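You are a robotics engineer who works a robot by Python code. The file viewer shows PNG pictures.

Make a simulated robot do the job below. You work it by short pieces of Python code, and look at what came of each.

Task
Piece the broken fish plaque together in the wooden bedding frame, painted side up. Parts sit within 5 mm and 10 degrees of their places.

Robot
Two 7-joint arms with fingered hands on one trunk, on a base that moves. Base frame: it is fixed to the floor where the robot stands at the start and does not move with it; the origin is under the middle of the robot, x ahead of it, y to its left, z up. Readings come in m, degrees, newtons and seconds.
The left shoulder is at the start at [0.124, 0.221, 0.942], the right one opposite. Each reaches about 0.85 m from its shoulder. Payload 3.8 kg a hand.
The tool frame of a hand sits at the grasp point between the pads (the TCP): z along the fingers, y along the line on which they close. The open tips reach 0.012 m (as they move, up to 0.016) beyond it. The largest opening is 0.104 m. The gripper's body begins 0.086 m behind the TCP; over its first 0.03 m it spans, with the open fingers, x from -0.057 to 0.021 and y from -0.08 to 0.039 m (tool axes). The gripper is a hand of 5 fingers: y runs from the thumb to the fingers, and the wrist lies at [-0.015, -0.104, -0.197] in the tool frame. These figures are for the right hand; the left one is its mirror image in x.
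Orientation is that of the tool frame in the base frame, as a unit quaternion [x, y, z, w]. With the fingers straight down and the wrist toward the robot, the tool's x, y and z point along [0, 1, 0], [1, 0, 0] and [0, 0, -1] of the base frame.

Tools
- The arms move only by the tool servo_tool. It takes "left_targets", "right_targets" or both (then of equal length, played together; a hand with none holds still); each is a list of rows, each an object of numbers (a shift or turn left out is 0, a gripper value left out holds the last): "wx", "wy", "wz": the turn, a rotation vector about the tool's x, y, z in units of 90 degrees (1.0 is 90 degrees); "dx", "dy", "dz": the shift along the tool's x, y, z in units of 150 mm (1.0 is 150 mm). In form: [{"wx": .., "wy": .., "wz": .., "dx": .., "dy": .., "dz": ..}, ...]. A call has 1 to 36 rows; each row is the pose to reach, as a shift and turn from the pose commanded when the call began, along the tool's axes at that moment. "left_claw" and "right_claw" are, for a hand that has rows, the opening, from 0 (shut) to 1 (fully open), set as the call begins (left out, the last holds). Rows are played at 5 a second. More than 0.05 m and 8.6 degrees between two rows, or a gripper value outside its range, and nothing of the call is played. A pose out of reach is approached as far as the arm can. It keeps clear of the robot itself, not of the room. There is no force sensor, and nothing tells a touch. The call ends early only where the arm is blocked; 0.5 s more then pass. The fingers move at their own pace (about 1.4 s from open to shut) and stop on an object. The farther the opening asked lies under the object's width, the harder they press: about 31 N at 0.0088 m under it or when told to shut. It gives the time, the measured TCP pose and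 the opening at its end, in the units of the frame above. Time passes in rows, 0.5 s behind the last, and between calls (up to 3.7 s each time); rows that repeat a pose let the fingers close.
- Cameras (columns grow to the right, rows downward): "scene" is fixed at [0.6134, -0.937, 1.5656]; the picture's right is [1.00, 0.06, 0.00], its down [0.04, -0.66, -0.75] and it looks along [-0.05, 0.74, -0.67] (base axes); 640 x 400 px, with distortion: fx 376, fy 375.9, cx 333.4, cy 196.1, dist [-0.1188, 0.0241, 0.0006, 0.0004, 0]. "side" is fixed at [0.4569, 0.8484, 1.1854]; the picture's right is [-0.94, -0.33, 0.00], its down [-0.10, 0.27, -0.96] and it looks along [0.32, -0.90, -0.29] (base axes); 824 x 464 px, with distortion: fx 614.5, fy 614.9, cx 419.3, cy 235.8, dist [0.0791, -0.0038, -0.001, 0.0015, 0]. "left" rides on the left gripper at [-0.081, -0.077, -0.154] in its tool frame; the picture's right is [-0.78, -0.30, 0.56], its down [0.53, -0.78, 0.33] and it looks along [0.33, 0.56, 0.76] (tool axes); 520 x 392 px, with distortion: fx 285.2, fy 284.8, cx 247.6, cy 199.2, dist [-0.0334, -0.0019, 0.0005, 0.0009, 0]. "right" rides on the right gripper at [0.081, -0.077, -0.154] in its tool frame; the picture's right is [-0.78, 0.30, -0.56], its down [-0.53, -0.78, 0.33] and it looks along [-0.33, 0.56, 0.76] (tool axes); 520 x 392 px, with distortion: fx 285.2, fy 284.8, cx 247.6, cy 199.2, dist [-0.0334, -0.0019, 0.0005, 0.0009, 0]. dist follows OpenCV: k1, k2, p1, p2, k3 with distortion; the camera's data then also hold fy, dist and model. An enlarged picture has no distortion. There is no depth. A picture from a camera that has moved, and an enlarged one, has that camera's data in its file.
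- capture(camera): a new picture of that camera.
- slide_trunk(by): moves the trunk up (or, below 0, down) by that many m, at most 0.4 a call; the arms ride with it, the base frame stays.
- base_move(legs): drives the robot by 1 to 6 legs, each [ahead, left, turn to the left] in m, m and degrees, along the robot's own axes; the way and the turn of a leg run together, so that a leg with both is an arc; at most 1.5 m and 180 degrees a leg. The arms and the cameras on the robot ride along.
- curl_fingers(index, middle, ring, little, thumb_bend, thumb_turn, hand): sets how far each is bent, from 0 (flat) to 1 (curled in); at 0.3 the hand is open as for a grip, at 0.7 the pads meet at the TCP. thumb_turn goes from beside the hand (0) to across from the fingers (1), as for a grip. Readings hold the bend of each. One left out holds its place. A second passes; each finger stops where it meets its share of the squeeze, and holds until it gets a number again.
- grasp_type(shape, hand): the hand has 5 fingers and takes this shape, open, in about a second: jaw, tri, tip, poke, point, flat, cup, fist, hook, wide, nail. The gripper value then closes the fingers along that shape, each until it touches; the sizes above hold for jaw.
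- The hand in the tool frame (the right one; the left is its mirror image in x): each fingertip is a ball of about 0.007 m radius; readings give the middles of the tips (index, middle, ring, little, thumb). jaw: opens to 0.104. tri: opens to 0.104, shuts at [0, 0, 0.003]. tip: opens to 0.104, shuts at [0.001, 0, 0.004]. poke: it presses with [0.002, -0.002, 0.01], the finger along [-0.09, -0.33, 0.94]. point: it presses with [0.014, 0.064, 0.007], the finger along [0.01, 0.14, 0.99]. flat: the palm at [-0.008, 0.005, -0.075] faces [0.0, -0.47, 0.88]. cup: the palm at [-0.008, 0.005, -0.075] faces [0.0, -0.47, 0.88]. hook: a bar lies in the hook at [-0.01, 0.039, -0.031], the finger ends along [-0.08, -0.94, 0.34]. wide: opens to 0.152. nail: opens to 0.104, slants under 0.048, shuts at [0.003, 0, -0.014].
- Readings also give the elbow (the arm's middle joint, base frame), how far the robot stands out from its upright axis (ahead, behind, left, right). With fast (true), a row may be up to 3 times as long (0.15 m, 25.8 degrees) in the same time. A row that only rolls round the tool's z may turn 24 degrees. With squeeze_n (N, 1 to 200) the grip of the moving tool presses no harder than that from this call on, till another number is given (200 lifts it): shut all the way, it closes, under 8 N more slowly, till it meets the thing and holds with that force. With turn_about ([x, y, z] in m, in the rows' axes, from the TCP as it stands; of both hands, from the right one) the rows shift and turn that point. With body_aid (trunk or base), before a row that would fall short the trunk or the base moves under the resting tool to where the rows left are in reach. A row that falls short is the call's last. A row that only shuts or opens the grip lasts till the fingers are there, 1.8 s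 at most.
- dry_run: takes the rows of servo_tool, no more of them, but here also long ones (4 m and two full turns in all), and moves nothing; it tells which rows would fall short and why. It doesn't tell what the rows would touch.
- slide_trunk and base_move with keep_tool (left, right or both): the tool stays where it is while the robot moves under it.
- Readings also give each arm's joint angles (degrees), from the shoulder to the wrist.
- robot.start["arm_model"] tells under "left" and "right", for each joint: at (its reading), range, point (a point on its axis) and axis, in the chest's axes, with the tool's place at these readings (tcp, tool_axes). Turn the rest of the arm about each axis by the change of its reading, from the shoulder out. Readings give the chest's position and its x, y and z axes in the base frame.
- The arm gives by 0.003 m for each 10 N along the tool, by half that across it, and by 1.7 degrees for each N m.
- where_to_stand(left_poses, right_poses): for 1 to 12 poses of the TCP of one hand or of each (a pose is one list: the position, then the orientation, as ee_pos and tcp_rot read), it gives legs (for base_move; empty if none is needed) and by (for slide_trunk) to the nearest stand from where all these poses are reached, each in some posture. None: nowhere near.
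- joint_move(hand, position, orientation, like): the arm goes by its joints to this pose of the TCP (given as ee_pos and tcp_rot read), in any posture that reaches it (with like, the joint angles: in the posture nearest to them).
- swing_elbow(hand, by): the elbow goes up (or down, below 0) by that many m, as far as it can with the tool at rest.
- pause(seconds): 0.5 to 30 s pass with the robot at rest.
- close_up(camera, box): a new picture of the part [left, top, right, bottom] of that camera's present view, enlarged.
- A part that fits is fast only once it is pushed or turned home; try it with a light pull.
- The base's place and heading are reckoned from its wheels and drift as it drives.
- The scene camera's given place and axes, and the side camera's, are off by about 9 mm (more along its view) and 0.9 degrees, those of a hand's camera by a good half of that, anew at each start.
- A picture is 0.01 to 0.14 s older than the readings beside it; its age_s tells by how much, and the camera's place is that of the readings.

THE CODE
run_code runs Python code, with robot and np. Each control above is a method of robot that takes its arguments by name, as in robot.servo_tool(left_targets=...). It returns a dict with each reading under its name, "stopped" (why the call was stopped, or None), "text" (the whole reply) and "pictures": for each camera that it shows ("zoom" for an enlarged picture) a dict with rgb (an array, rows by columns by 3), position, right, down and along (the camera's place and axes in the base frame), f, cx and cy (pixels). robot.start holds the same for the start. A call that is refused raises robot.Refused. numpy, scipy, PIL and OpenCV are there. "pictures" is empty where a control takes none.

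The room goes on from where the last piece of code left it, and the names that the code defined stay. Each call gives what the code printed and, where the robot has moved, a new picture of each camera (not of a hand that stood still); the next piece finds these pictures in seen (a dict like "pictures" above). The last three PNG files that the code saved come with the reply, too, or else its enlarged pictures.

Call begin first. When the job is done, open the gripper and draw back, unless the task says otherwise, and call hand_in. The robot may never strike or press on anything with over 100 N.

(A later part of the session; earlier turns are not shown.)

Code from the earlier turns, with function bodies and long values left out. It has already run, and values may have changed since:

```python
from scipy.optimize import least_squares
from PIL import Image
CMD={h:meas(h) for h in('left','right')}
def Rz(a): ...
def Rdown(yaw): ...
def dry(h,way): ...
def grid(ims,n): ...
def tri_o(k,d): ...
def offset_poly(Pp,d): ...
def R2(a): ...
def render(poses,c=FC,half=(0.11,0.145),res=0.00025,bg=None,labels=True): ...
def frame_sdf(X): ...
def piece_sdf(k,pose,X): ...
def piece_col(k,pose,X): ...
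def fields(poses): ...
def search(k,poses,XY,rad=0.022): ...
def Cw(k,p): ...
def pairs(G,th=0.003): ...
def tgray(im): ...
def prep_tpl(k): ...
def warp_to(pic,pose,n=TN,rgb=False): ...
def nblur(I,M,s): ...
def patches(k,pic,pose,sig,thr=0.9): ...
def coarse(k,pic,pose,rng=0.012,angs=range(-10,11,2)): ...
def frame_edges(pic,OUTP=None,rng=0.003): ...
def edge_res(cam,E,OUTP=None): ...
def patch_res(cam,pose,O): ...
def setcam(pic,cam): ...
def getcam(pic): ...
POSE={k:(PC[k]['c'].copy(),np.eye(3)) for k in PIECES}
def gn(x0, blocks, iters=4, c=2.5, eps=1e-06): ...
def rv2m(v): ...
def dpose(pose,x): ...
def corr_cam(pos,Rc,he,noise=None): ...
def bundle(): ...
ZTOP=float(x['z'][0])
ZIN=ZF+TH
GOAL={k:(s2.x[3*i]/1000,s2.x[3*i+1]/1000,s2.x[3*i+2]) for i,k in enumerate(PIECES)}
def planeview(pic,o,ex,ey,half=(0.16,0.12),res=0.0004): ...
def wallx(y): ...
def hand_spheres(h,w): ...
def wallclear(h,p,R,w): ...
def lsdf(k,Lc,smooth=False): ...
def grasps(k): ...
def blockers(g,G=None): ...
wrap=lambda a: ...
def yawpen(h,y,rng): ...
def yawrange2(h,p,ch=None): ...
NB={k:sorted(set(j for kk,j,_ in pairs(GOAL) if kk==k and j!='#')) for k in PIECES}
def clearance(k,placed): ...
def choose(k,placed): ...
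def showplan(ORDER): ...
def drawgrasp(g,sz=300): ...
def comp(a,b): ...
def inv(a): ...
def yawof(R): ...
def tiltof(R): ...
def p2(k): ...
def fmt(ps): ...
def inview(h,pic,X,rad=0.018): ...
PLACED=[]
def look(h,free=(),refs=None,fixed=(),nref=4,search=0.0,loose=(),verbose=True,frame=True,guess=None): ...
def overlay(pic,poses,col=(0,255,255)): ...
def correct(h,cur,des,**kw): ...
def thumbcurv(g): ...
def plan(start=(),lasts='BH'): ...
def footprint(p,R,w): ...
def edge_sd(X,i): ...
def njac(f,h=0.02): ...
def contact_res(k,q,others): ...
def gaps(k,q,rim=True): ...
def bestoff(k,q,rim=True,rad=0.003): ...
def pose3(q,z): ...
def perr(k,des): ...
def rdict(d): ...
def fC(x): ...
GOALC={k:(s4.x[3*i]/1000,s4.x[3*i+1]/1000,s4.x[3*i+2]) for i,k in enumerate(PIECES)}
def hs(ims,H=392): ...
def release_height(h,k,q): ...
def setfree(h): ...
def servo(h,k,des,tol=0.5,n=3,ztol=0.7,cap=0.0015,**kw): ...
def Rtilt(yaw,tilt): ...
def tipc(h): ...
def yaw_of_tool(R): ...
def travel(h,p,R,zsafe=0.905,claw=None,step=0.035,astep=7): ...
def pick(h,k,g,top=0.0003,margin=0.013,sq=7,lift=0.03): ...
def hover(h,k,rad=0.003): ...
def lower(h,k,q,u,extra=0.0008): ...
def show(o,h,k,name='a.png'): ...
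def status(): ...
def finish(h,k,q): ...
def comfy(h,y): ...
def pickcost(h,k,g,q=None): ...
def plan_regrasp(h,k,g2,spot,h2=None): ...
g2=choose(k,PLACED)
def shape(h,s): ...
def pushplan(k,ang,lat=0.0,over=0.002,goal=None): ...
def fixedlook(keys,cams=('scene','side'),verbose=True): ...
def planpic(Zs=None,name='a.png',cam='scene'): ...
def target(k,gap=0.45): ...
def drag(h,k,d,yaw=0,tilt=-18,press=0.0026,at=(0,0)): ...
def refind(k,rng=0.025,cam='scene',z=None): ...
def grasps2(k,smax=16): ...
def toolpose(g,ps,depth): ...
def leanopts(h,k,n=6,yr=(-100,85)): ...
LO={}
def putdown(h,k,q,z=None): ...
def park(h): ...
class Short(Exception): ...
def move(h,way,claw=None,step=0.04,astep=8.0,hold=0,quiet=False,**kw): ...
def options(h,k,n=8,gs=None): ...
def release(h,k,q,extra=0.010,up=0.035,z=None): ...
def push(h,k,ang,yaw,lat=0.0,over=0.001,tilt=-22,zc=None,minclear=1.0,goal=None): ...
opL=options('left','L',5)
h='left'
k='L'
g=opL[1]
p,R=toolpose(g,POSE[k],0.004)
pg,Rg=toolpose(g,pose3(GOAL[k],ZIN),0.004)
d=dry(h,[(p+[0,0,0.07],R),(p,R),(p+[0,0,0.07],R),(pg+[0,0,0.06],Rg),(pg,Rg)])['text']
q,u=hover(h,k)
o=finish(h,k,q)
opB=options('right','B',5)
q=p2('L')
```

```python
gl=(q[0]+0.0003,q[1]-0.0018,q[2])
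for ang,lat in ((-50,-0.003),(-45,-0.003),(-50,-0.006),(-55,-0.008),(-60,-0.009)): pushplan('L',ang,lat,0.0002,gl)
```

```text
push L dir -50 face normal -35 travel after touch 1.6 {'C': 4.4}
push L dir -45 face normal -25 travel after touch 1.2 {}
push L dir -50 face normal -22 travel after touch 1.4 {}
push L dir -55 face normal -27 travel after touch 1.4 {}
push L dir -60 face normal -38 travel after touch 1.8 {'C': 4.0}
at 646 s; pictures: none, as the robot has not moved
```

```python
h='right'; k='B'; g2=opB[0]
g1,qs=plan_regrasp(h,k,g2,(0.60,-0.51))
o=pick(h,k,g1,top=-0.0005)
o=putdown(h,k,qs); show(o,h,k)
```

```text
at spot: yaw 40 wall 181 {}
  at spot: yaw -44 wall 188 {}
  cost 21 g1 -40 16 piece clear 31
pick B yaw -40 w 43.4 wall 223 {}
  hover err [-1.7 -3.4  0.6] (566.2 -393.6 836.2 | yaw 0.0 tilt 0.0 -0.0) 73 q [59.2, 73.0, -89.9, 133.5, 23.5, -85.9, 111.1]
  above err [ 0.7 -0.  14.6]
  at grasp err [0.5 1.5 1.6]
  at grasp err [ 0.7  0.6 -0. ]
  lifted (565.1 -392.6 866.8 | yaw -0.6 tilt 1.4 -0.5) inh [-2.3 -2.4 -0.6] w 0.0376 n 62 [[8.0, 24.0, 4.0], [-9.0, 26.0, 4.0], [-0.0, -28.0, 3.0]]
  hover (array([-1.4414,  0.678 , -0.8233]), array([-0.1604, -0.3012, -0.1664])) [54.2, 91.4, -81.3, 105.3, 111.6, -28.9, -47.3]
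  servo B err [1.7 0.7 1.1] [ 0.2 -0.1  0.8] n [67, None, None] rms 0.31 sd 0.24 defl [1.3 1.1 1.1] inh [-2.6 -2.7 -0.5] {}
  servo B err [ 0.2 -0.7  0. ] [ 0.   0.  -0.3] n [67, None, None] rms 0.32 sd 0.24 defl [1.4 0.2 0.8] inh [-2.5 -2.7 -0.6] {}
  released B (array([-0.2502, -0.88  , -0.08  ]), array([0.2053, 0.0141, 0.0605])) rms 0.27 [65, None, None]
at 667 s; pictures: scene, right, side, a.png
```

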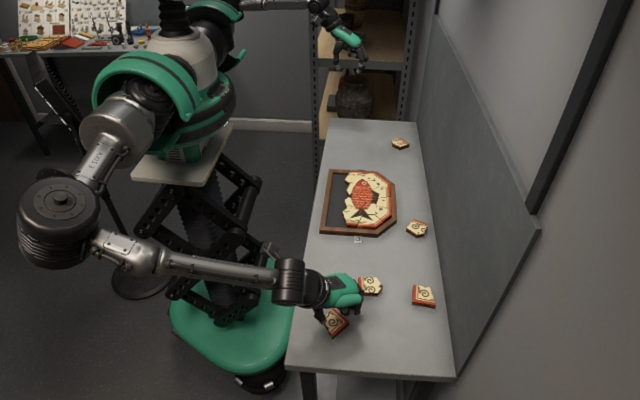

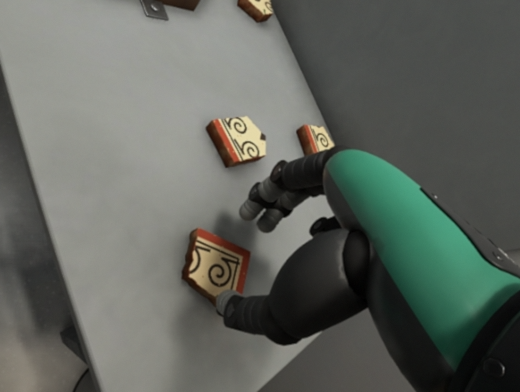

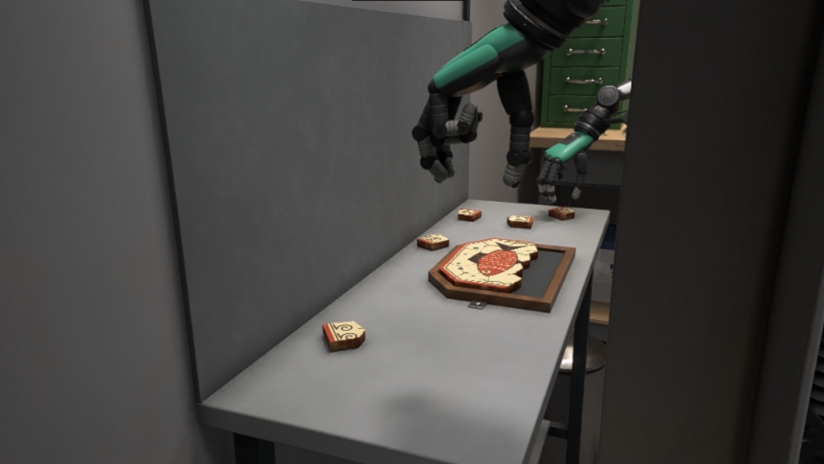

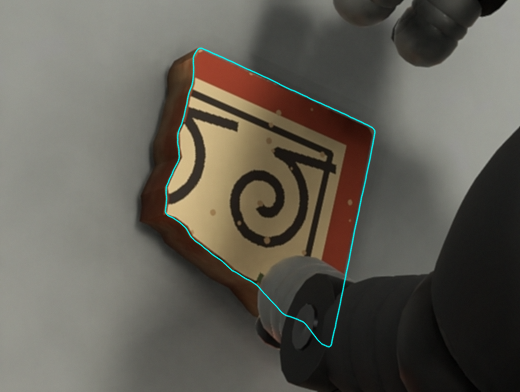

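```python
def target(k,gap=0.5):
    oth={j:p2(j) for j in PLACED if j!=k and j in NB[k]}; g0=np.array([GOALC[k][0]*1000,GOALC[k][1]*1000,GOALC[k][2]])
    def f(x):
        W=Cw(k,(x[0]/1000,x[1]/1000,x[2]))[::2]
        return np.concatenate([np.minimum(0,edge_sd(W,i)*1000-m) for i,m in ((0,0.3),(5,1.0),(4,1.0))]+[np.minimum(0,piece_sdf(j,q,W)*1000-(0.8 if j in 'BFDQH' else 1.3)) for j,q in oth.items()]+[(x-g0)*np.array([0.5,0.5,0.9])])
    s=least_squares(f,g0,jac=njac(f),max_nfev=25); return (s.x[0]/1000,s.x[1]/1000,s.x[2])
p,R=toolpose(g2,POSE[k],0.004); pg,Rg=toolpose(g2,pose3(GOAL[k],ZIN),0.004)
d=dry(h,[(p+[0,0,0.07],R),(p,R),(p+[0,0,0.07],R),(pg+[0,0,0.06],Rg),(pg,Rg)])['text']; print(d[:200]); assert 'every row' in d
o=pick(h,k,g2,top=0.0002)
q,u=hover(h,k)
o=lower(h,k,q,u*0.7,extra=0.0005); show(o,h,k)
```

```text
every row is in reach
right fingertips at the last pose, as now bent (base frame): [[0.578, 0.017, 0.839], [0.595, 0.016, 0.839], [0.609, -0.022, 0.898], [0.62, -0.024, 0.905], [0.583, -0.047, 0.84]]
pick B yaw -44 w 48.6 wall 188 {}
  hover err [ 0.8 -0.9  2.4] (599.7 -510.7 836.2 | yaw 79.9 tilt 0.2 0.0) 82 q [51.0, 83.7, -76.8, 122.9, 29.7, -71.3, 100.6]
  above err [-0.5 -1.  14.9]
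  at grasp err [-0.3  0.5  0. ]
  lifted (598.7 -509.2 864.8 | yaw 79.1 tilt 0.3 -0.5) inh [-3.1  0.   0.9] w 0.0427 n 65 [[8.0, 28.0, 3.0], [-9.0, 30.0, 4.0], [0.0, -30.0, 3.0]]
target B [-0.3     0.9    -0.0061] need 3.3 rim off [-0.  -0.5] clr 0.4 {'I': 0.6, '#0': 0.1, '#5': 0.6}
  hover (array([-0.3969,  0.0829, -2.5551]), array([-0.7125,  0.6482, -0.2076])) inh [-3.  -0.2  0.8] q [68.6, 21.7, -89.3, 95.1, 76.6, -48.6, -18.0] rms 0.71 {'P': [0.2, -0.8]}
  servo B err [-1.   0.6 -0.1] [ 0.4  0.1 -0.2] n [70, 22, 0] rms 0.47 sd 0.19 defl [-1.1  0.5  0.1] inh [-3.1 -0.1  1. ] {}
  servo B err [0.  0.5 0.6] [ 0.4  0.1 -0.2] n [70, 24, 0] rms 0.74 sd 0.19 defl [-0.9  0.9  0.7] inh [-3.1 -0.1  1. ] {}
  servo B err [ 0.2  0.4 -0.4] [-0.2  0.8  0.8] n [69, 25, 0] rms 0.36 sd 0.19 defl [ 0.3  0.2 -0.6] inh [-3.   0.1  0.8] {}
  servo B err [0.3 0.3 0.1] [-0.1  0.4  0.6] n [70, 25, 0] rms 0.36 sd 0.19 defl [ 0.7  0.4 -0.5] inh [-2.9  0.2  0.7] {}
  servo B err [-0.4 -0.  -0.6] [-0.1 -1.2  0.2] n [68, 24, 0] rms 0.35 sd 0.19 defl [-0.1  0.  -0.4] inh [-2.9  0.3  1.1] {}
  gaps {'I': 1.0, '#0': 0.1, '#5': 0.2}
at 687 s; pictures: scene, right, side, a.png
```

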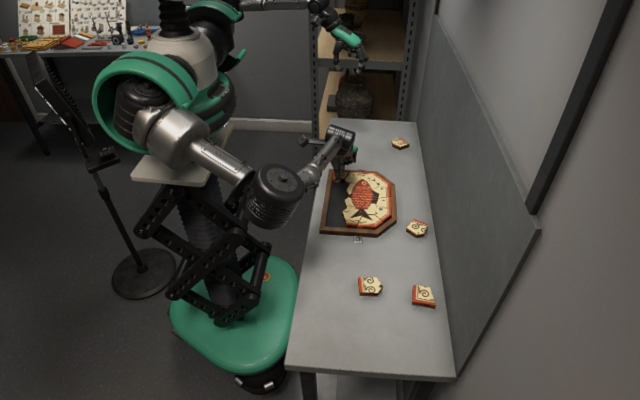

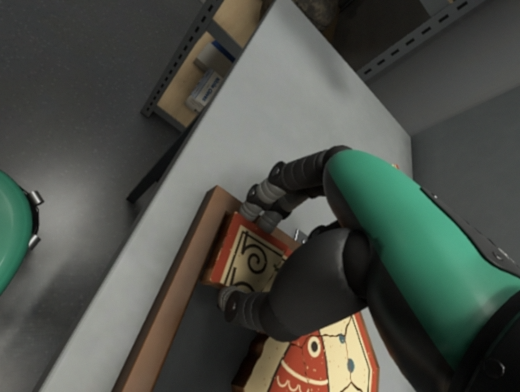

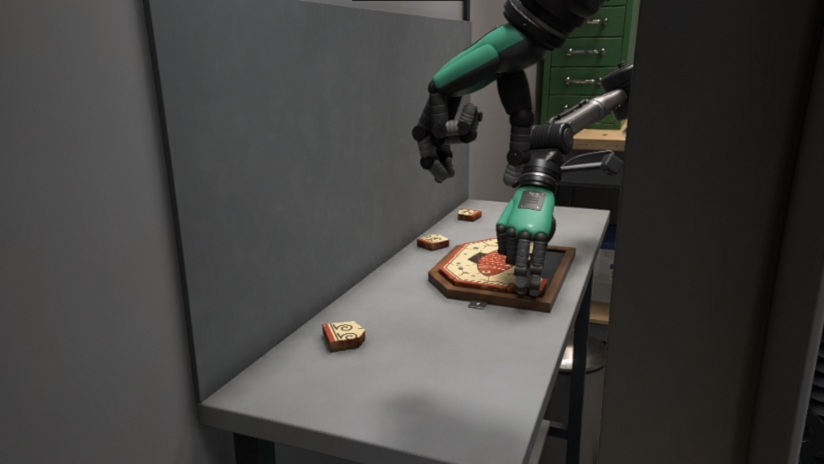

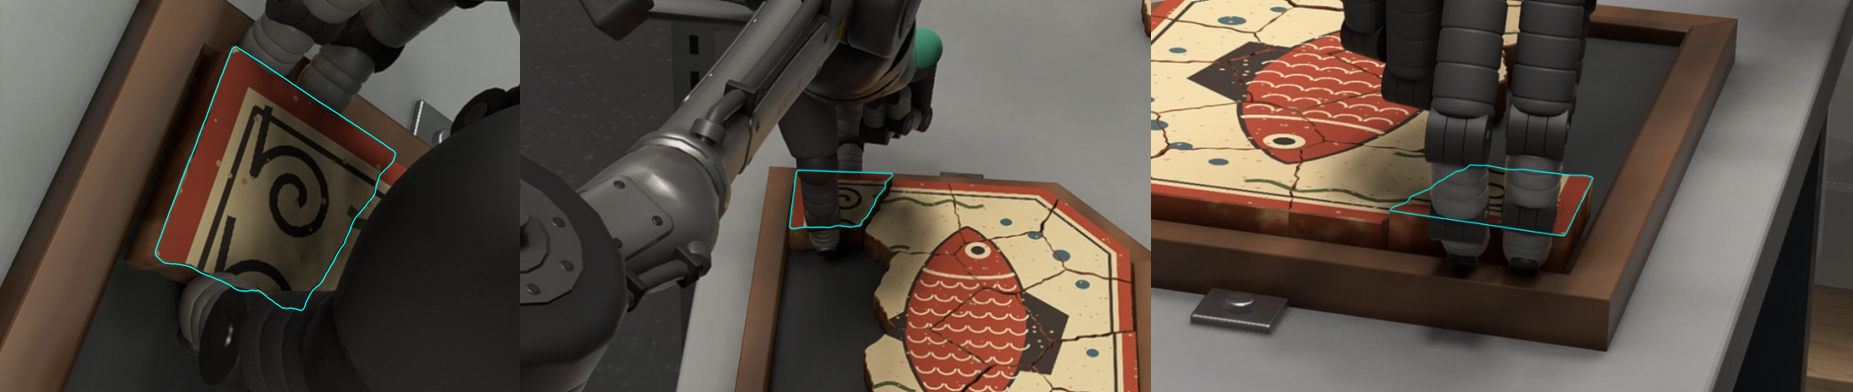

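```python
o=finish(h,k,q)
k='F'
cands=[]
for hh,key in (('left','Fl'),('right','F')):
    seen_=[]
    for c,g,wc in LO[key]:
        if any(abs(wrap(g['phi']-s))<6 for s in seen_): continue
        seen_.append(g['phi']); p,R=toolpose(g,POSE[k],0.004); cands.append((hh,g))
        print(len(cands)-1,hh,wrap(g['phi']),g['ty'],int(g['cost']),np.round(g['ang']),np.round(g['cv'],1),round(wc*1000),dry(hh,[((0.68,p[1],0.92),R),(p+[-0.02,0,0.05],R),(p,R)])['text'].split('\n')[0][:230])
        if len(seen_)>=4: break
Image.fromarray(grid([drawgrasp(g) for _,g in cands],4)).save('b.png')
```

```text
released B (array([-0.9007, -1.3733,  0.0569]), array([0.0202, 0.0308, 0.5575])) rms 0.31 [76, 50, 82]
  gaps {'I': 1.0, '#0': 1.3, '#5': -0.4}
placed: N(-0.0 1.5 -0.2) R(0.2 2.0 -0.1) O(0.6 1.9 -0.3) I(0.6 1.3 -0.3) P(1.9 1.8 -0.3) K(1.0 1.5 -0.3) J(0.2 1.8 -0.1) G(1.3 1.7 -0.4) C(0.6 2.2 -0.4) M(1.5 2.3 -0.9) A(0.8 1.6 -0.1) E(1.4 -0.2 1.1) L(2.1 2.8 -0.6) B(-1.2 -0.5 0.6)
0 left 60 -8 12 [-2. -3. -6.] [-0.1  0.   0. ] 6 left hand would fall short: row 1, 2, 3 (row 1: the arm would meet the other arm; short by 0.19 m and 26.0 degrees; the last pose is in reach with the trunk moved by -0.2 m; with body_aid the robot looks for a place from which the
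1 left 52 0 27 [-11. -11.  -3.] [0.1 0.  0.1] 7 left hand would fall short: row 1, 2, 3 (row 1: the arm would meet the other arm; short by 0.186 m and 23.0 degrees; the last pose is in reach with the trunk moved by -0.2 m; with body_aid the robot looks for a place from which th
2 left 68 -12 25 [  5.   4. -14.] [-0.1  0.1 -0.1] 8 left hand would fall short: row 1, 2, 3 (row 1: the arm would meet the other arm; short by 0.191 m and 29.0 degrees; the last pose is in reach with the trunk moved by -0.2 m; with body_aid the robot looks for a place from which th
3 left 44 -4 41 [-19. -19.   7.] [0.1 0.  0.6] 6 left hand would fall short: row 1, 2, 3 (row 1: the arm would meet the other arm; short by 0.177 m and 19.0 degrees; the last pose is in reach with the trunk moved by -0.1 m; with body_aid the robot looks for a place from which th
4 right -64 8 45 [11. -8. 27.] [-0.1  1.5  0.1] 6 every row is in reach
5 right -56 4 50 [18.  7. 21.] [-0.2  1.3 -0.1] 8 every row is in reach
6 right 48 -16 39 [-15. -16.   3.] [-0.1  0.2  0.4] 7 every row is in reach
7 right -76 16 42 [-6. -4.  6.] [0.  0.3 2. ] 9 every row is in reach
at 690 s; pictures: scene, right, side, a.png, b.png
```

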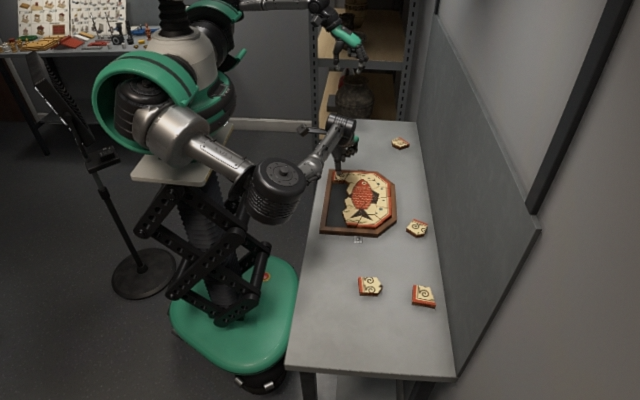

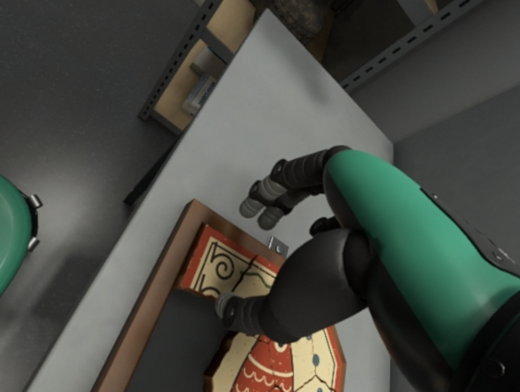

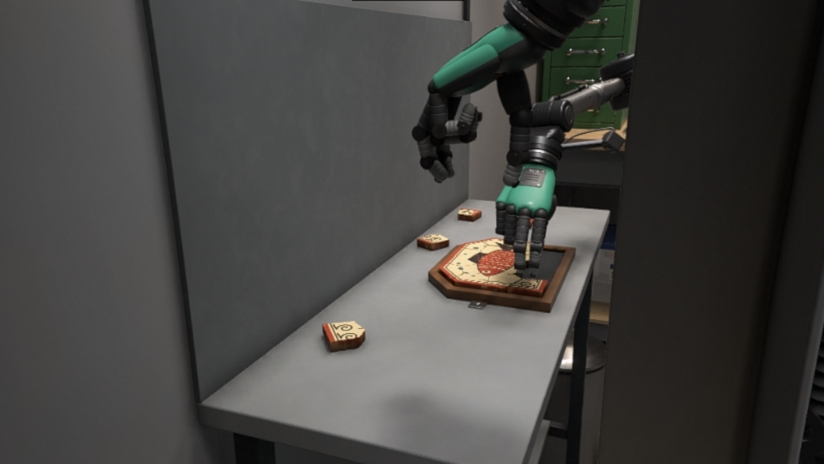

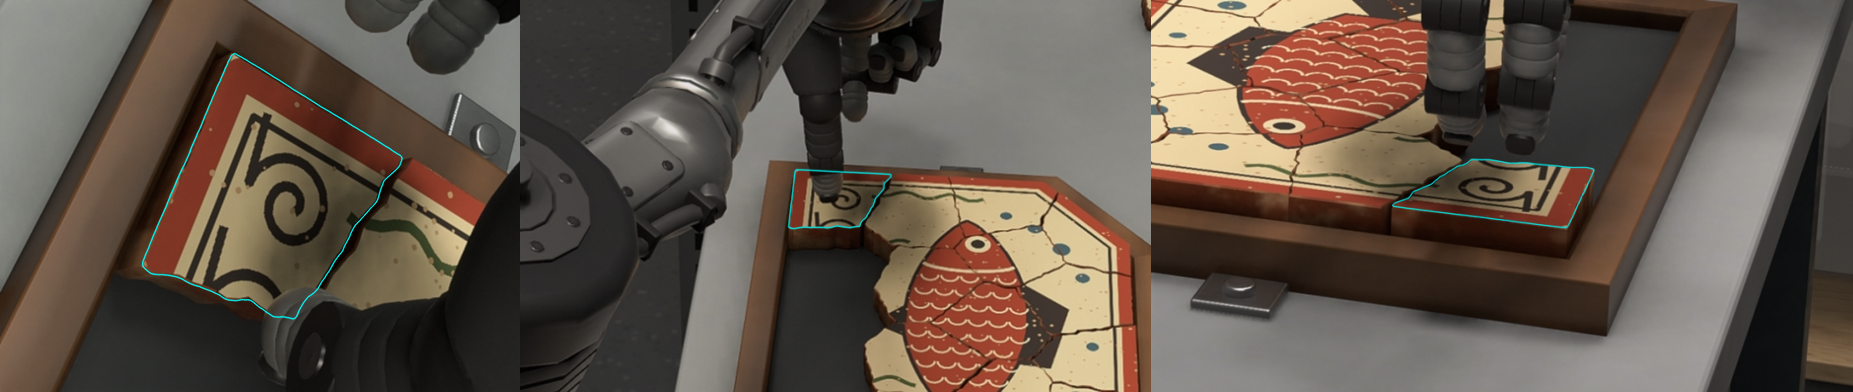

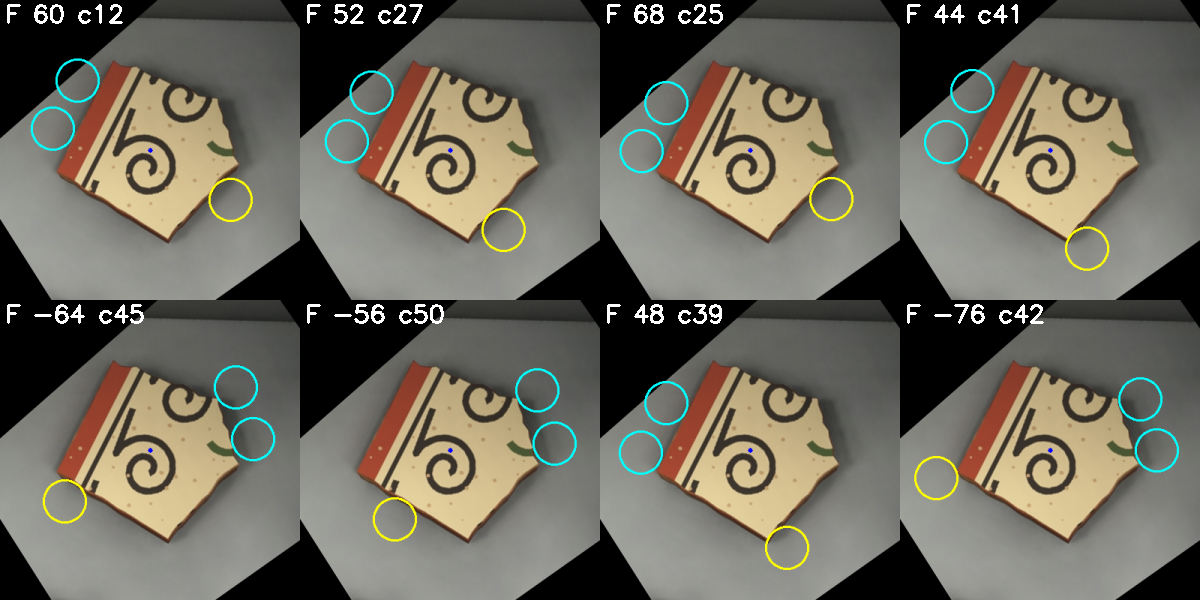

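```python
push('right','B',80,50,lat=0.0,over=0.0018)
travel('right',np.array([0.66,-0.36,0.93]),Rdown(-20))
fixedlook(['B','I','P'])
h='right'; k='F'; g=cands[5][1]
o=pick(h,k,g,top=-0.001,margin=0.011,lift=0.0012); show(o,h,k)
```

```text
push B dir 80 face normal 92 travel after touch 2.6 {}
  e [-0.7  0.4  0.5] [ 0.7 -0.  -0. ] tip [2.1 0.4 3.1] end err [-2.6 -0.8 -0.3]
  fixed B [0, 84] (586.5 -10.4 844.3 | yaw -149.0 tilt 0.0 -0.0)
placed: N(-0.0 1.5 -0.2) R(0.2 2.0 -0.1) O(0.6 1.9 -0.3) I(0.6 1.2 -0.2) P(1.9 1.8 -0.3) K(1.0 1.5 -0.3) J(0.2 1.8 -0.1) G(1.3 1.7 -0.4) C(0.6 2.2 -0.4) M(1.5 2.3 -0.9) A(0.8 1.6 -0.1) E(1.4 -0.2 1.1) L(2.1 2.8 -0.6) B(-1.3 1.5 -0.5)
pick F yaw -56 w 46.8 wall 8 {}
  hover err [-0.  -1.5 -0.9] (805.7 -214.6 836.2 | yaw 0.0 tilt -0.0 -0.0) 65 q [56.8, 10.9, -61.4, 66.7, 12.0, -95.7, 100.3]
  above err [-0.1  0.  16.8]
  at grasp err [ 0.3  0.1 -1.6]
  at grasp err [-0.5  0.4  0.1]
  lifted (805.6 -210.6 837.2 | yaw -2.0 tilt -0.7 0.3) inh [11.2 -5.   0.2] w 0.0393 n 65 [[8.0, 28.0, 4.0], [-9.0, 24.0, 4.0], [0.0, -30.0, 3.0]]
at 716 s; pictures: scene, right, side, a.png
```

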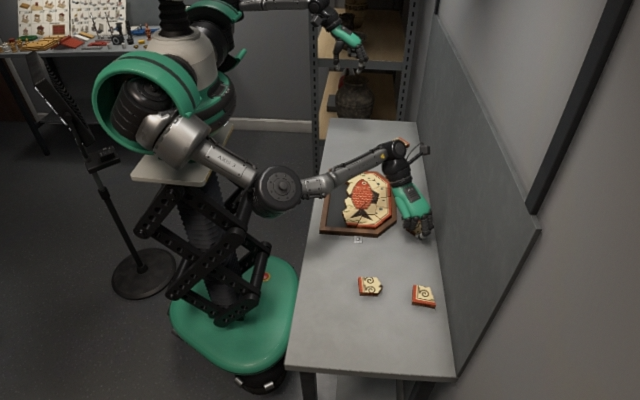

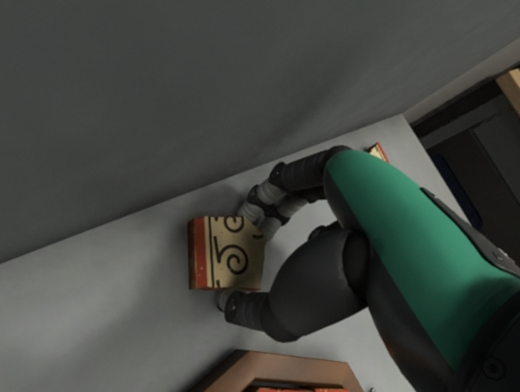

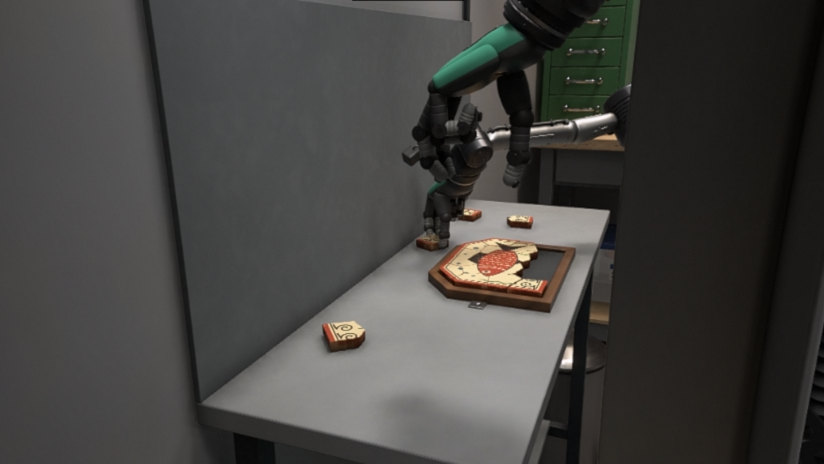

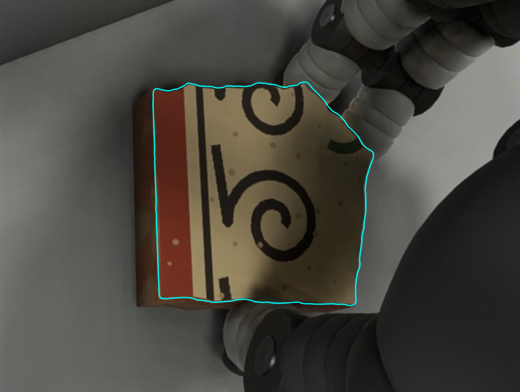

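```python
p0,Ra=CMD[h]
move(h,[(p0+[-0.012,-0.03,0.001],Ra),(p0+[-0.035,-0.07,0.001],Ra),(p0+[-0.065,-0.105,0.001],Rz(15)@Ra)],step=0.008,astep=3,hold=2)
o=look(h,free=[k],search=0.006,nref=3); setfree(h); q=p2(k)
o=servo(h,k,pose3(q,ZTOP+0.0003),tol=3,n=1,ztol=0.9,nref=3)
o=release(h,k,q,z=ZTOP); show(o,h,k)
opF=options('right','F',5)
```

```text
right t 719.6 pos [ 0.7335 -0.3245  0.8378] err mm [-0.7  0.7  0.2] rot [-0.3  0.1  0. ] w 0.0389 q [44.0, 39.1, -59.4, 96.6, 16.4, -84.9, 91.4]
 look right rms 0.30 camfix [ 0.  0.  0.  0. -0.  0.] sd [0.79 0.79 0.79] n {'riF': 70, 'ri#3': 0, 'wide': 0}
   tcp-cmd [-1.1  0.8  0.6] [-0.36  0.17  0.06] F(736.9 -312.5 838.4 | yaw 13.4 tilt -1.3 1.2) sd 0.82
  servo F err [ 0.5 -0.2  0.2] [ 0.1  0.  -0. ] n [72, None, None] rms 0.36 sd 0.82 defl [ 0.5 -0.3  0.1] inh [11.5 -5.   0.5] {}
  released F (array([ 0.6425, -0.7282, -0.2625]), array([ 0.086 , -0.2861,  0.4628])) rms 0.33 [74, None, None]
  0 right F tot 38 pick -10 place 91 s 0 cost 15 [-9. -2. -5.] cv -0.0 w 46 wall 47 HIGH IB
  1 right F tot 49 pick -18 place 83 s 0 cost 26 [ -5. -11.  -1.] cv 0.3 w 47 wall 47 HIGH IB
  2 right F tot 50 pick -2 place 99 s 0 cost 24 [ 13.  14. -17.] cv -0.0 w 48 wall 47 HIGH B
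  3 right F tot 61 pick -118 place -16 s 0 cost 20 [ 0.  2. 14.] cv -0.0 w 50 wall -22 HIGH P
  4 right F tot 62 pick -26 place 75 s 0 cost 39 [ 19. -25.   6.] cv -0.4 w 48 wall 48 HIGH IB
at 724 s; pictures: scene, right, side, a.png
```

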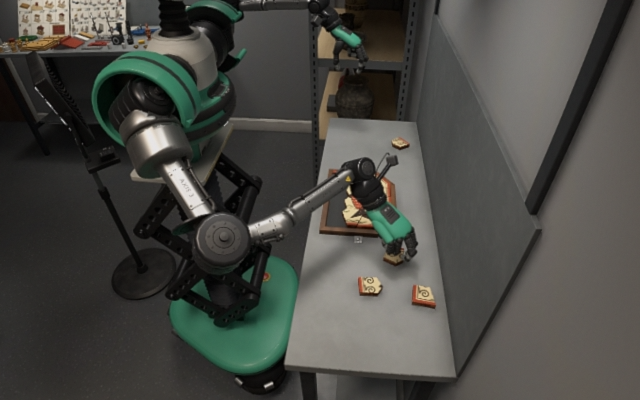

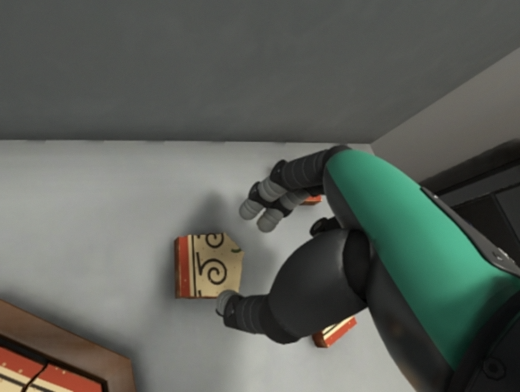

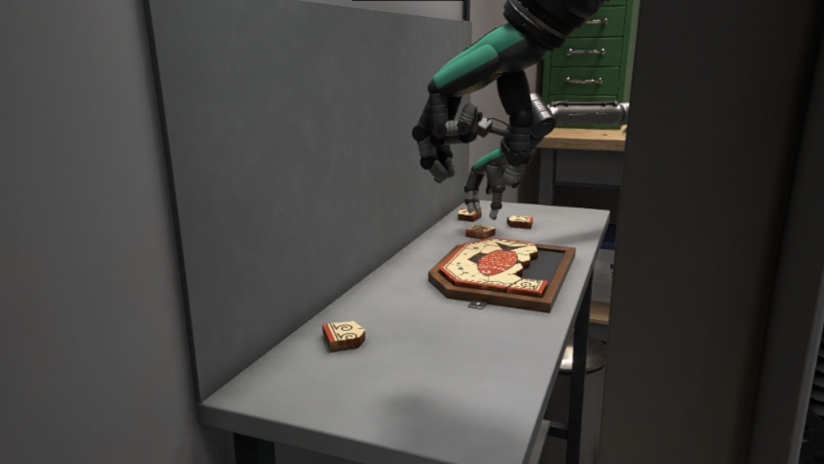

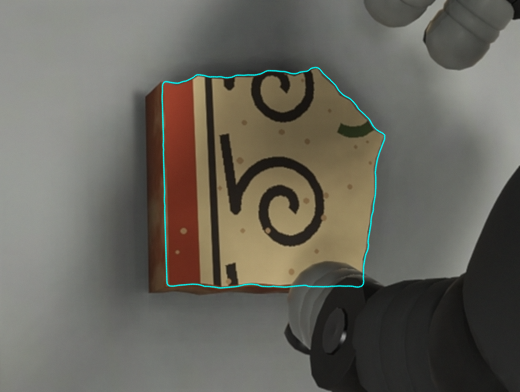

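```python
g=opF[0]
p,R=toolpose(g,POSE[k],0.004); pg,Rg=toolpose(g,pose3(GOAL[k],ZIN),0.004)
d=dry(h,[(p+[0,0,0.07],R),(p,R),(p+[0,0,0.07],R),(pg+[0,0,0.06],Rg),(pg,Rg)])['text']; print(d[:200]); assert 'every row' in d
o=pick(h,k,g,top=0.0002)
q,u=hover(h,k)
o=lower(h,k,q,u*0.7,extra=0.0005); show(o,h,k)
```

```text
every row is in reach
right fingertips at the last pose, as now bent (base frame): [[0.579, -0.031, 0.839], [0.597, -0.03, 0.839], [0.613, -0.067, 0.899], [0.626, -0.068, 0.905], [0.59, -0.094, 0.84]]
pick F yaw -10 w 46.4 wall 46 {}
  hover err [0.5 1.  0.6] (737.7 -313.4 836.0 | yaw 13.9 tilt 0.1 -0.3) 77 q [47.6, 45.5, -60.6, 101.0, 26.6, -71.0, 63.0]
  above err [-0.4 -0.8 15.1]
  at grasp err [ 0.9 -0.4  0.6]
  at grasp err [ 0.6 -0.6 -0.5]
  at grasp err [-0.5  0.3  0.2]
  lifted (736.6 -313.8 865.9 | yaw 14.0 tilt -1.2 0.0) inh [-0.3 -2.4  0.5] w 0.0401 n 74 [[9.0, 27.0, 5.0], [-9.0, 28.0, 4.0], [-0.0, -29.0, 3.0]]
target F [0.    0.2   0.027] need 11.8 B off [-2.5 -1.5] clr 2.4 {'I': 1.2, 'P': 1.2, 'B': 1.6, '#5': 0.9}
  hover (array([-1.7436,  1.0372,  0.3161]), array([-0.5686,  0.7684,  0.6054])) inh [-0.6 -2.3  0.6] q [56.6, 27.7, -74.1, 98.1, 76.8, -59.8, -30.6] rms 0.35 {}
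  servo F err [0.  0.3 0.5] [-0.2  0.2 -1.2] n [71, 24, 10] rms 0.44 sd 0.11 defl [0.3 0.1 0.5] inh [-0.3 -2.1  0.5] {}
  servo F err [-0.6  0.3 -0.1] [-0.2  0.2  0.3] n [70, 23, 8] rms 0.38 sd 0.12 defl [-0.4  0.4  0.3] inh [-0.3 -2.1  0.6] {}
  servo F err [-1.5  0.6 -0.5] [ 0.5 -0.4 -0.2] n [66, 22, 7] rms 0.40 sd 0.12 defl [-1.5  0.5 -0.4] inh [-0.3 -2.1  0.6] {}
  servo F err [ 0.3 -0.2 -0.7] [ 1.  -0.3  0.7] n [67, 24, 9] rms 0.40 sd 0.11 defl [-1.   0.6 -1. ] inh [-0.4 -2.4  0.7] {}
  servo F err [-0.6 -0.1 -0.6] [ 0.6 -0.6  0. ] n [68, 21, 9] rms 0.39 sd 0.12 defl [-1.   0.4 -1.1] inh [-0.4 -2.7  0.7] {}
  servo F err [-0.3 -0.   0. ] [-0.2  0.3 -0.4] n [70, 23, 10] rms 0.38 sd 0.11 defl [-1.3  0.  -1. ] inh [-0.5 -2.4  0.5] {}
  gaps {'I': 1.4, 'P': 1.3, 'B': 1.5, '#5': 0.6}
at 744 s; pictures: scene, right, side, a.png
```

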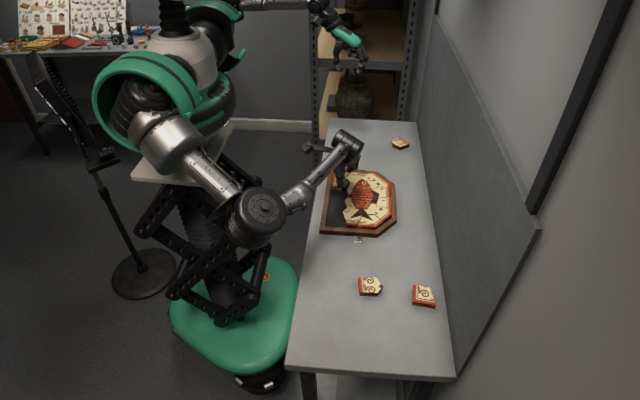

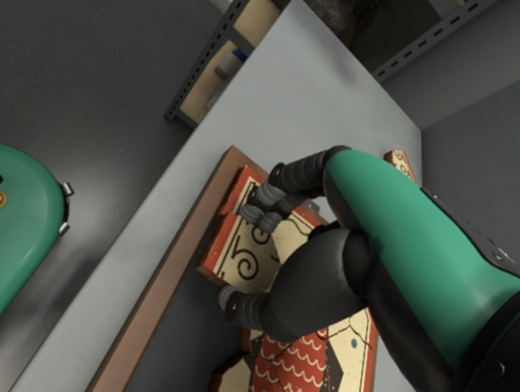

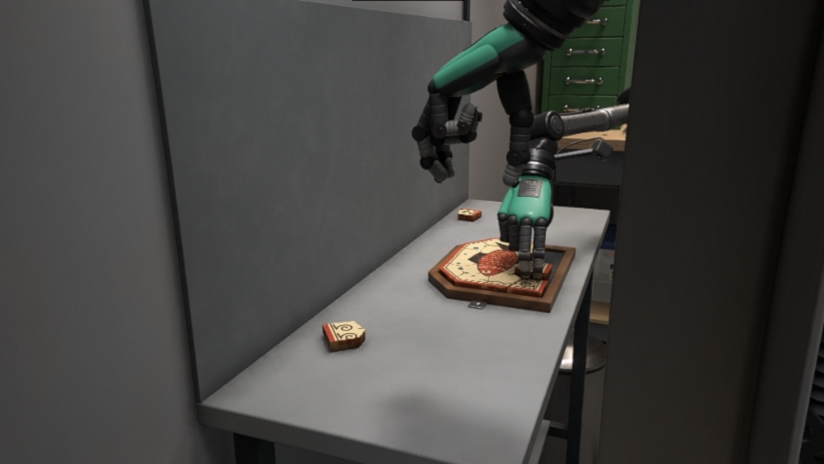

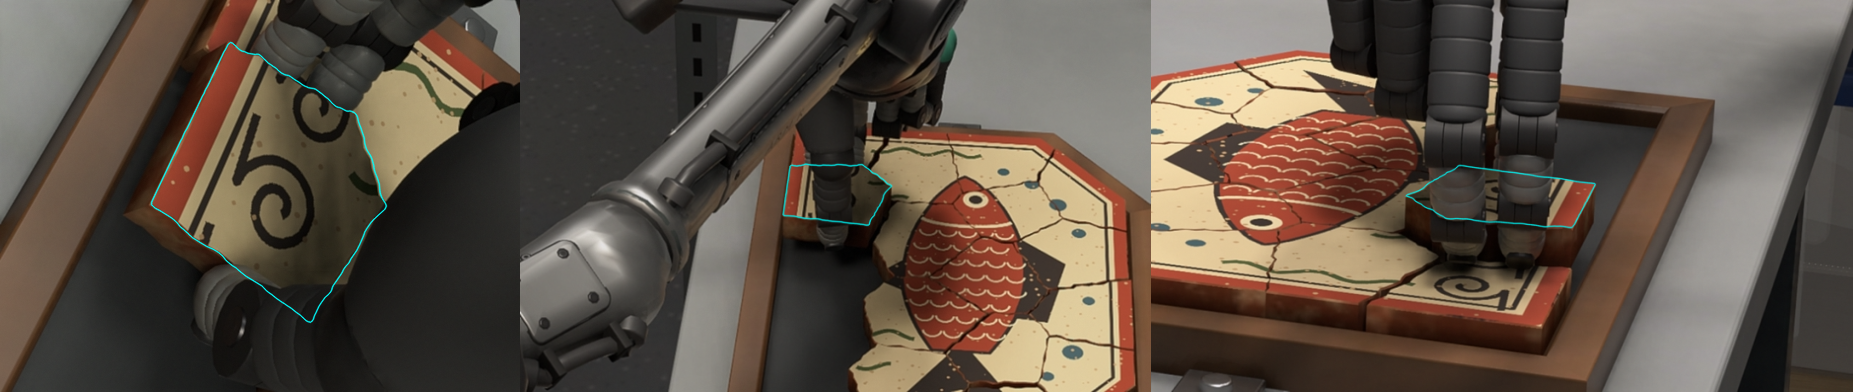

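```python
o=finish(h,k,q)
opD=options('right','D',4)
```

```text
released F (array([-0.5281,  0.1956,  0.0565]), array([ 0.0726,  0.0385, -0.0696])) rms 0.35 [74, 57, 72]
  gaps {'I': 1.5, 'P': 1.7, 'B': 1.4, '#5': 0.4}
placed: N(-0.0 1.5 -0.2) R(0.2 2.0 -0.1) O(0.6 1.9 -0.3) I(0.6 1.3 -0.2) P(1.9 1.8 -0.3) K(1.0 1.5 -0.3) J(0.2 1.8 -0.1) G(1.3 1.7 -0.4) C(0.6 2.2 -0.4) M(1.5 2.3 -0.9) A(0.8 1.6 -0.1) E(1.4 -0.2 1.1) L(2.1 2.8 -0.6) B(-1.0 1.6 -0.2) F(-0.5 0.4 -0.0)
  0 right D tot 34 pick 92 place 84 s 0 cost 10 [ 7. -5. -1.] cv 0.2 w 44 wall 97 HIGH F
  1 right D tot 39 pick 84 place 76 s 0 cost 16 [-12.  -1.   4.] cv 0.1 w 44 wall 113 HIGH PF
  2 right D tot 48 pick 100 place 92 s 0 cost 21 [10.  4. -8.] cv -0.2 w 44 wall 80 HIGH F
  3 right D tot 49 pick 16 place 8 s 0 cost 29 [ -2. -11. -10.] cv -0.0 w 52 wall 106 HIGH PCK
at 747 s; pictures: scene, right, side, a.png
```

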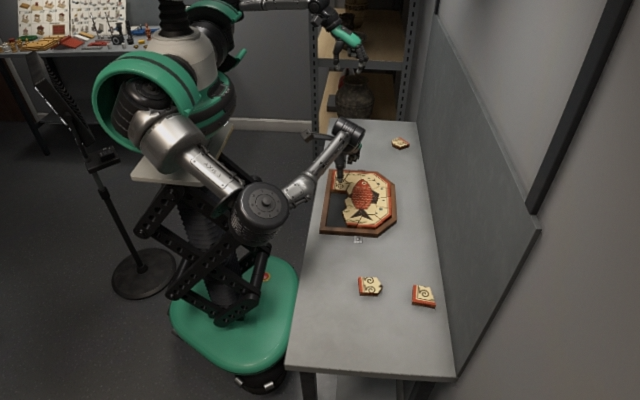

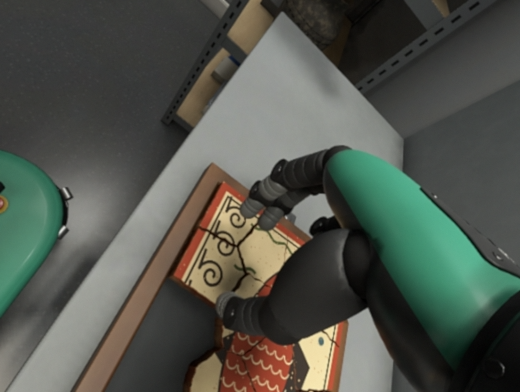

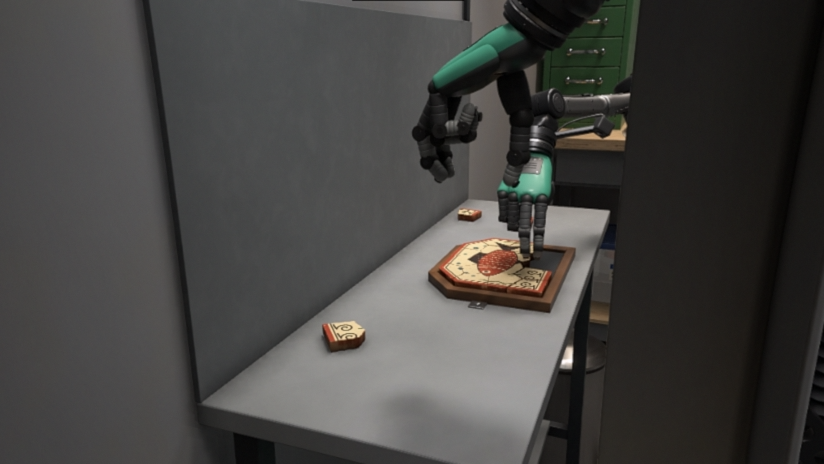

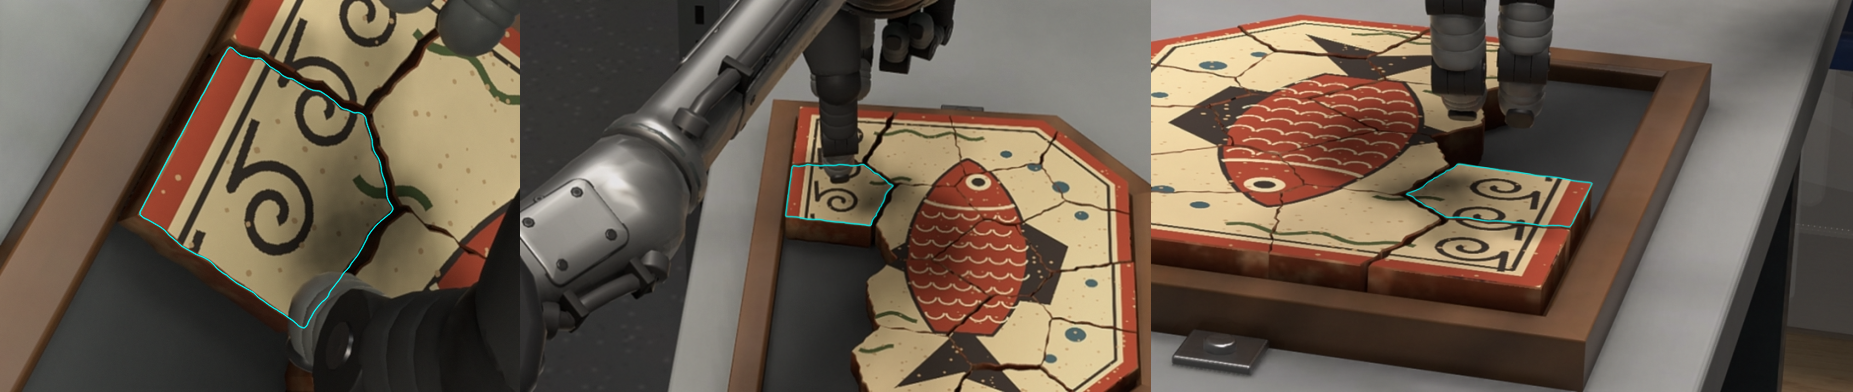

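```python
push('right','F',85,55,lat=0.0,over=0.0016)
travel('right',np.array([0.66,-0.42,0.93]),Rdown(70))
fixedlook(['F','B','I','P'])
k='D'; g=opD[0]
o=pick(h,k,g,top=0.0002)
q,u=hover(h,k)
o=lower(h,k,q,u*0.7,extra=0.0005); show(o,h,k)
```

```text
push F dir 85 face normal 83 travel after touch 1.8 {}
  e [0.5 0.1 0.9] [ 0.  -0.1 -0. ] tip [ 3.6 -2.6  2. ] end err [-3.4 -3.6 -0.6]
placed: N(-0.0 1.5 -0.2) R(0.2 2.0 -0.1) O(0.6 1.9 -0.3) I(0.6 1.3 -0.2) P(1.9 1.8 -0.3) K(1.0 1.5 -0.3) J(0.2 1.8 -0.1) G(1.3 1.7 -0.4) C(0.6 2.2 -0.4) M(1.5 2.3 -0.9) A(0.8 1.6 -0.1) E(1.4 -0.2 1.1) L(2.1 2.8 -0.6) B(-1.1 1.5 -0.3) F(-0.5 0.9 -0.2)
pick D yaw 92 w 43.8 wall 97 {}
  hover err [1.1 0.  3. ] (674.6 -411.2 836.2 | yaw 0.1 tilt -0.0 0.0) 75 q [52.2, 56.6, -57.3, 76.2, 107.1, -75.7, -84.7]
  above err [-0.9  0.4 14.2]
  at grasp err [ 0.6 -0.2 -1.6]
  at grasp err [-0.3  0.1  0. ]
  lifted (674.8 -413.0 866.8 | yaw 1.3 tilt -0.3 0.6) inh [-0.2 -1.6  0.1] w 0.0401 n 66 [[9.0, 26.0, 4.0], [-10.0, 26.0, 5.0], [-1.0, -28.0, 3.0]]
target D [-0.2     0.9     0.5608] need 11.7 F off [-2.5 -1. ] clr 1.2 {'P': 2.2, 'C': 0.0, 'F': 0.1, '#5': 0.5}
  hover (array([-1.5898, -1.1881, -3.0342]), array([0.1577, 0.1068, 0.0464])) inh [-0.4 -1.6  0.3] q [51.9, 38.1, -71.7, 107.2, 71.5, -55.2, -25.2] rms 0.31 {}
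  servo D err [ 1.   0.7 -0.1] [ 0.2  0.1 -0. ] n [64, 21, 15] rms 0.36 sd 0.10 defl [ 1.1  0.7 -0.1] inh [-0.3 -1.6  0.3] {}
  servo D err [-0.6  1.   0.6] [ 0.7 -1.2 -1.5] n [63, 21, 14] rms 0.34 sd 0.10 defl [0.8 2.  0.5] inh [ 0.2 -2.1  0.3] {}
  servo D err [ 0.1 -0.1  0.7] [-0.3 -0.   0.4] n [65, 21, 16] rms 0.30 sd 0.09 defl [-0.1 -0.2  0.6] inh [-0.  -2.   0.2] {}
  servo D err [-0.2 -0.6  0.1] [0.7 0.1 1.1] n [63, 21, 16] rms 0.34 sd 0.10 defl [-0.7 -0.6  0.5] inh [-0.5 -2.1  0.3] {}
  servo D err [ 1.3 -0.5  0.4] [0.4 0.3 0.5] n [61, 20, 14] rms 0.32 sd 0.10 defl [ 0.5 -1.1  0.9] inh [-0.7 -2.   0.4] {'C': [0.9, -0.3]}
  servo D err [-0.1  0.3 -0.2] [-0.6 -1.6 -1.6] n [61, 21, 16] rms 0.34 sd 0.09 defl [ 0.8 -1.2  0.6] inh [-0.2 -1.4  0.5] {'C': [0.9, -0.2]}
  gaps {'P': 2.3, 'C': 0.0, 'F': -0.4, '#5': 0.2}
at 780 s; pictures: scene, right, side, a.png
```

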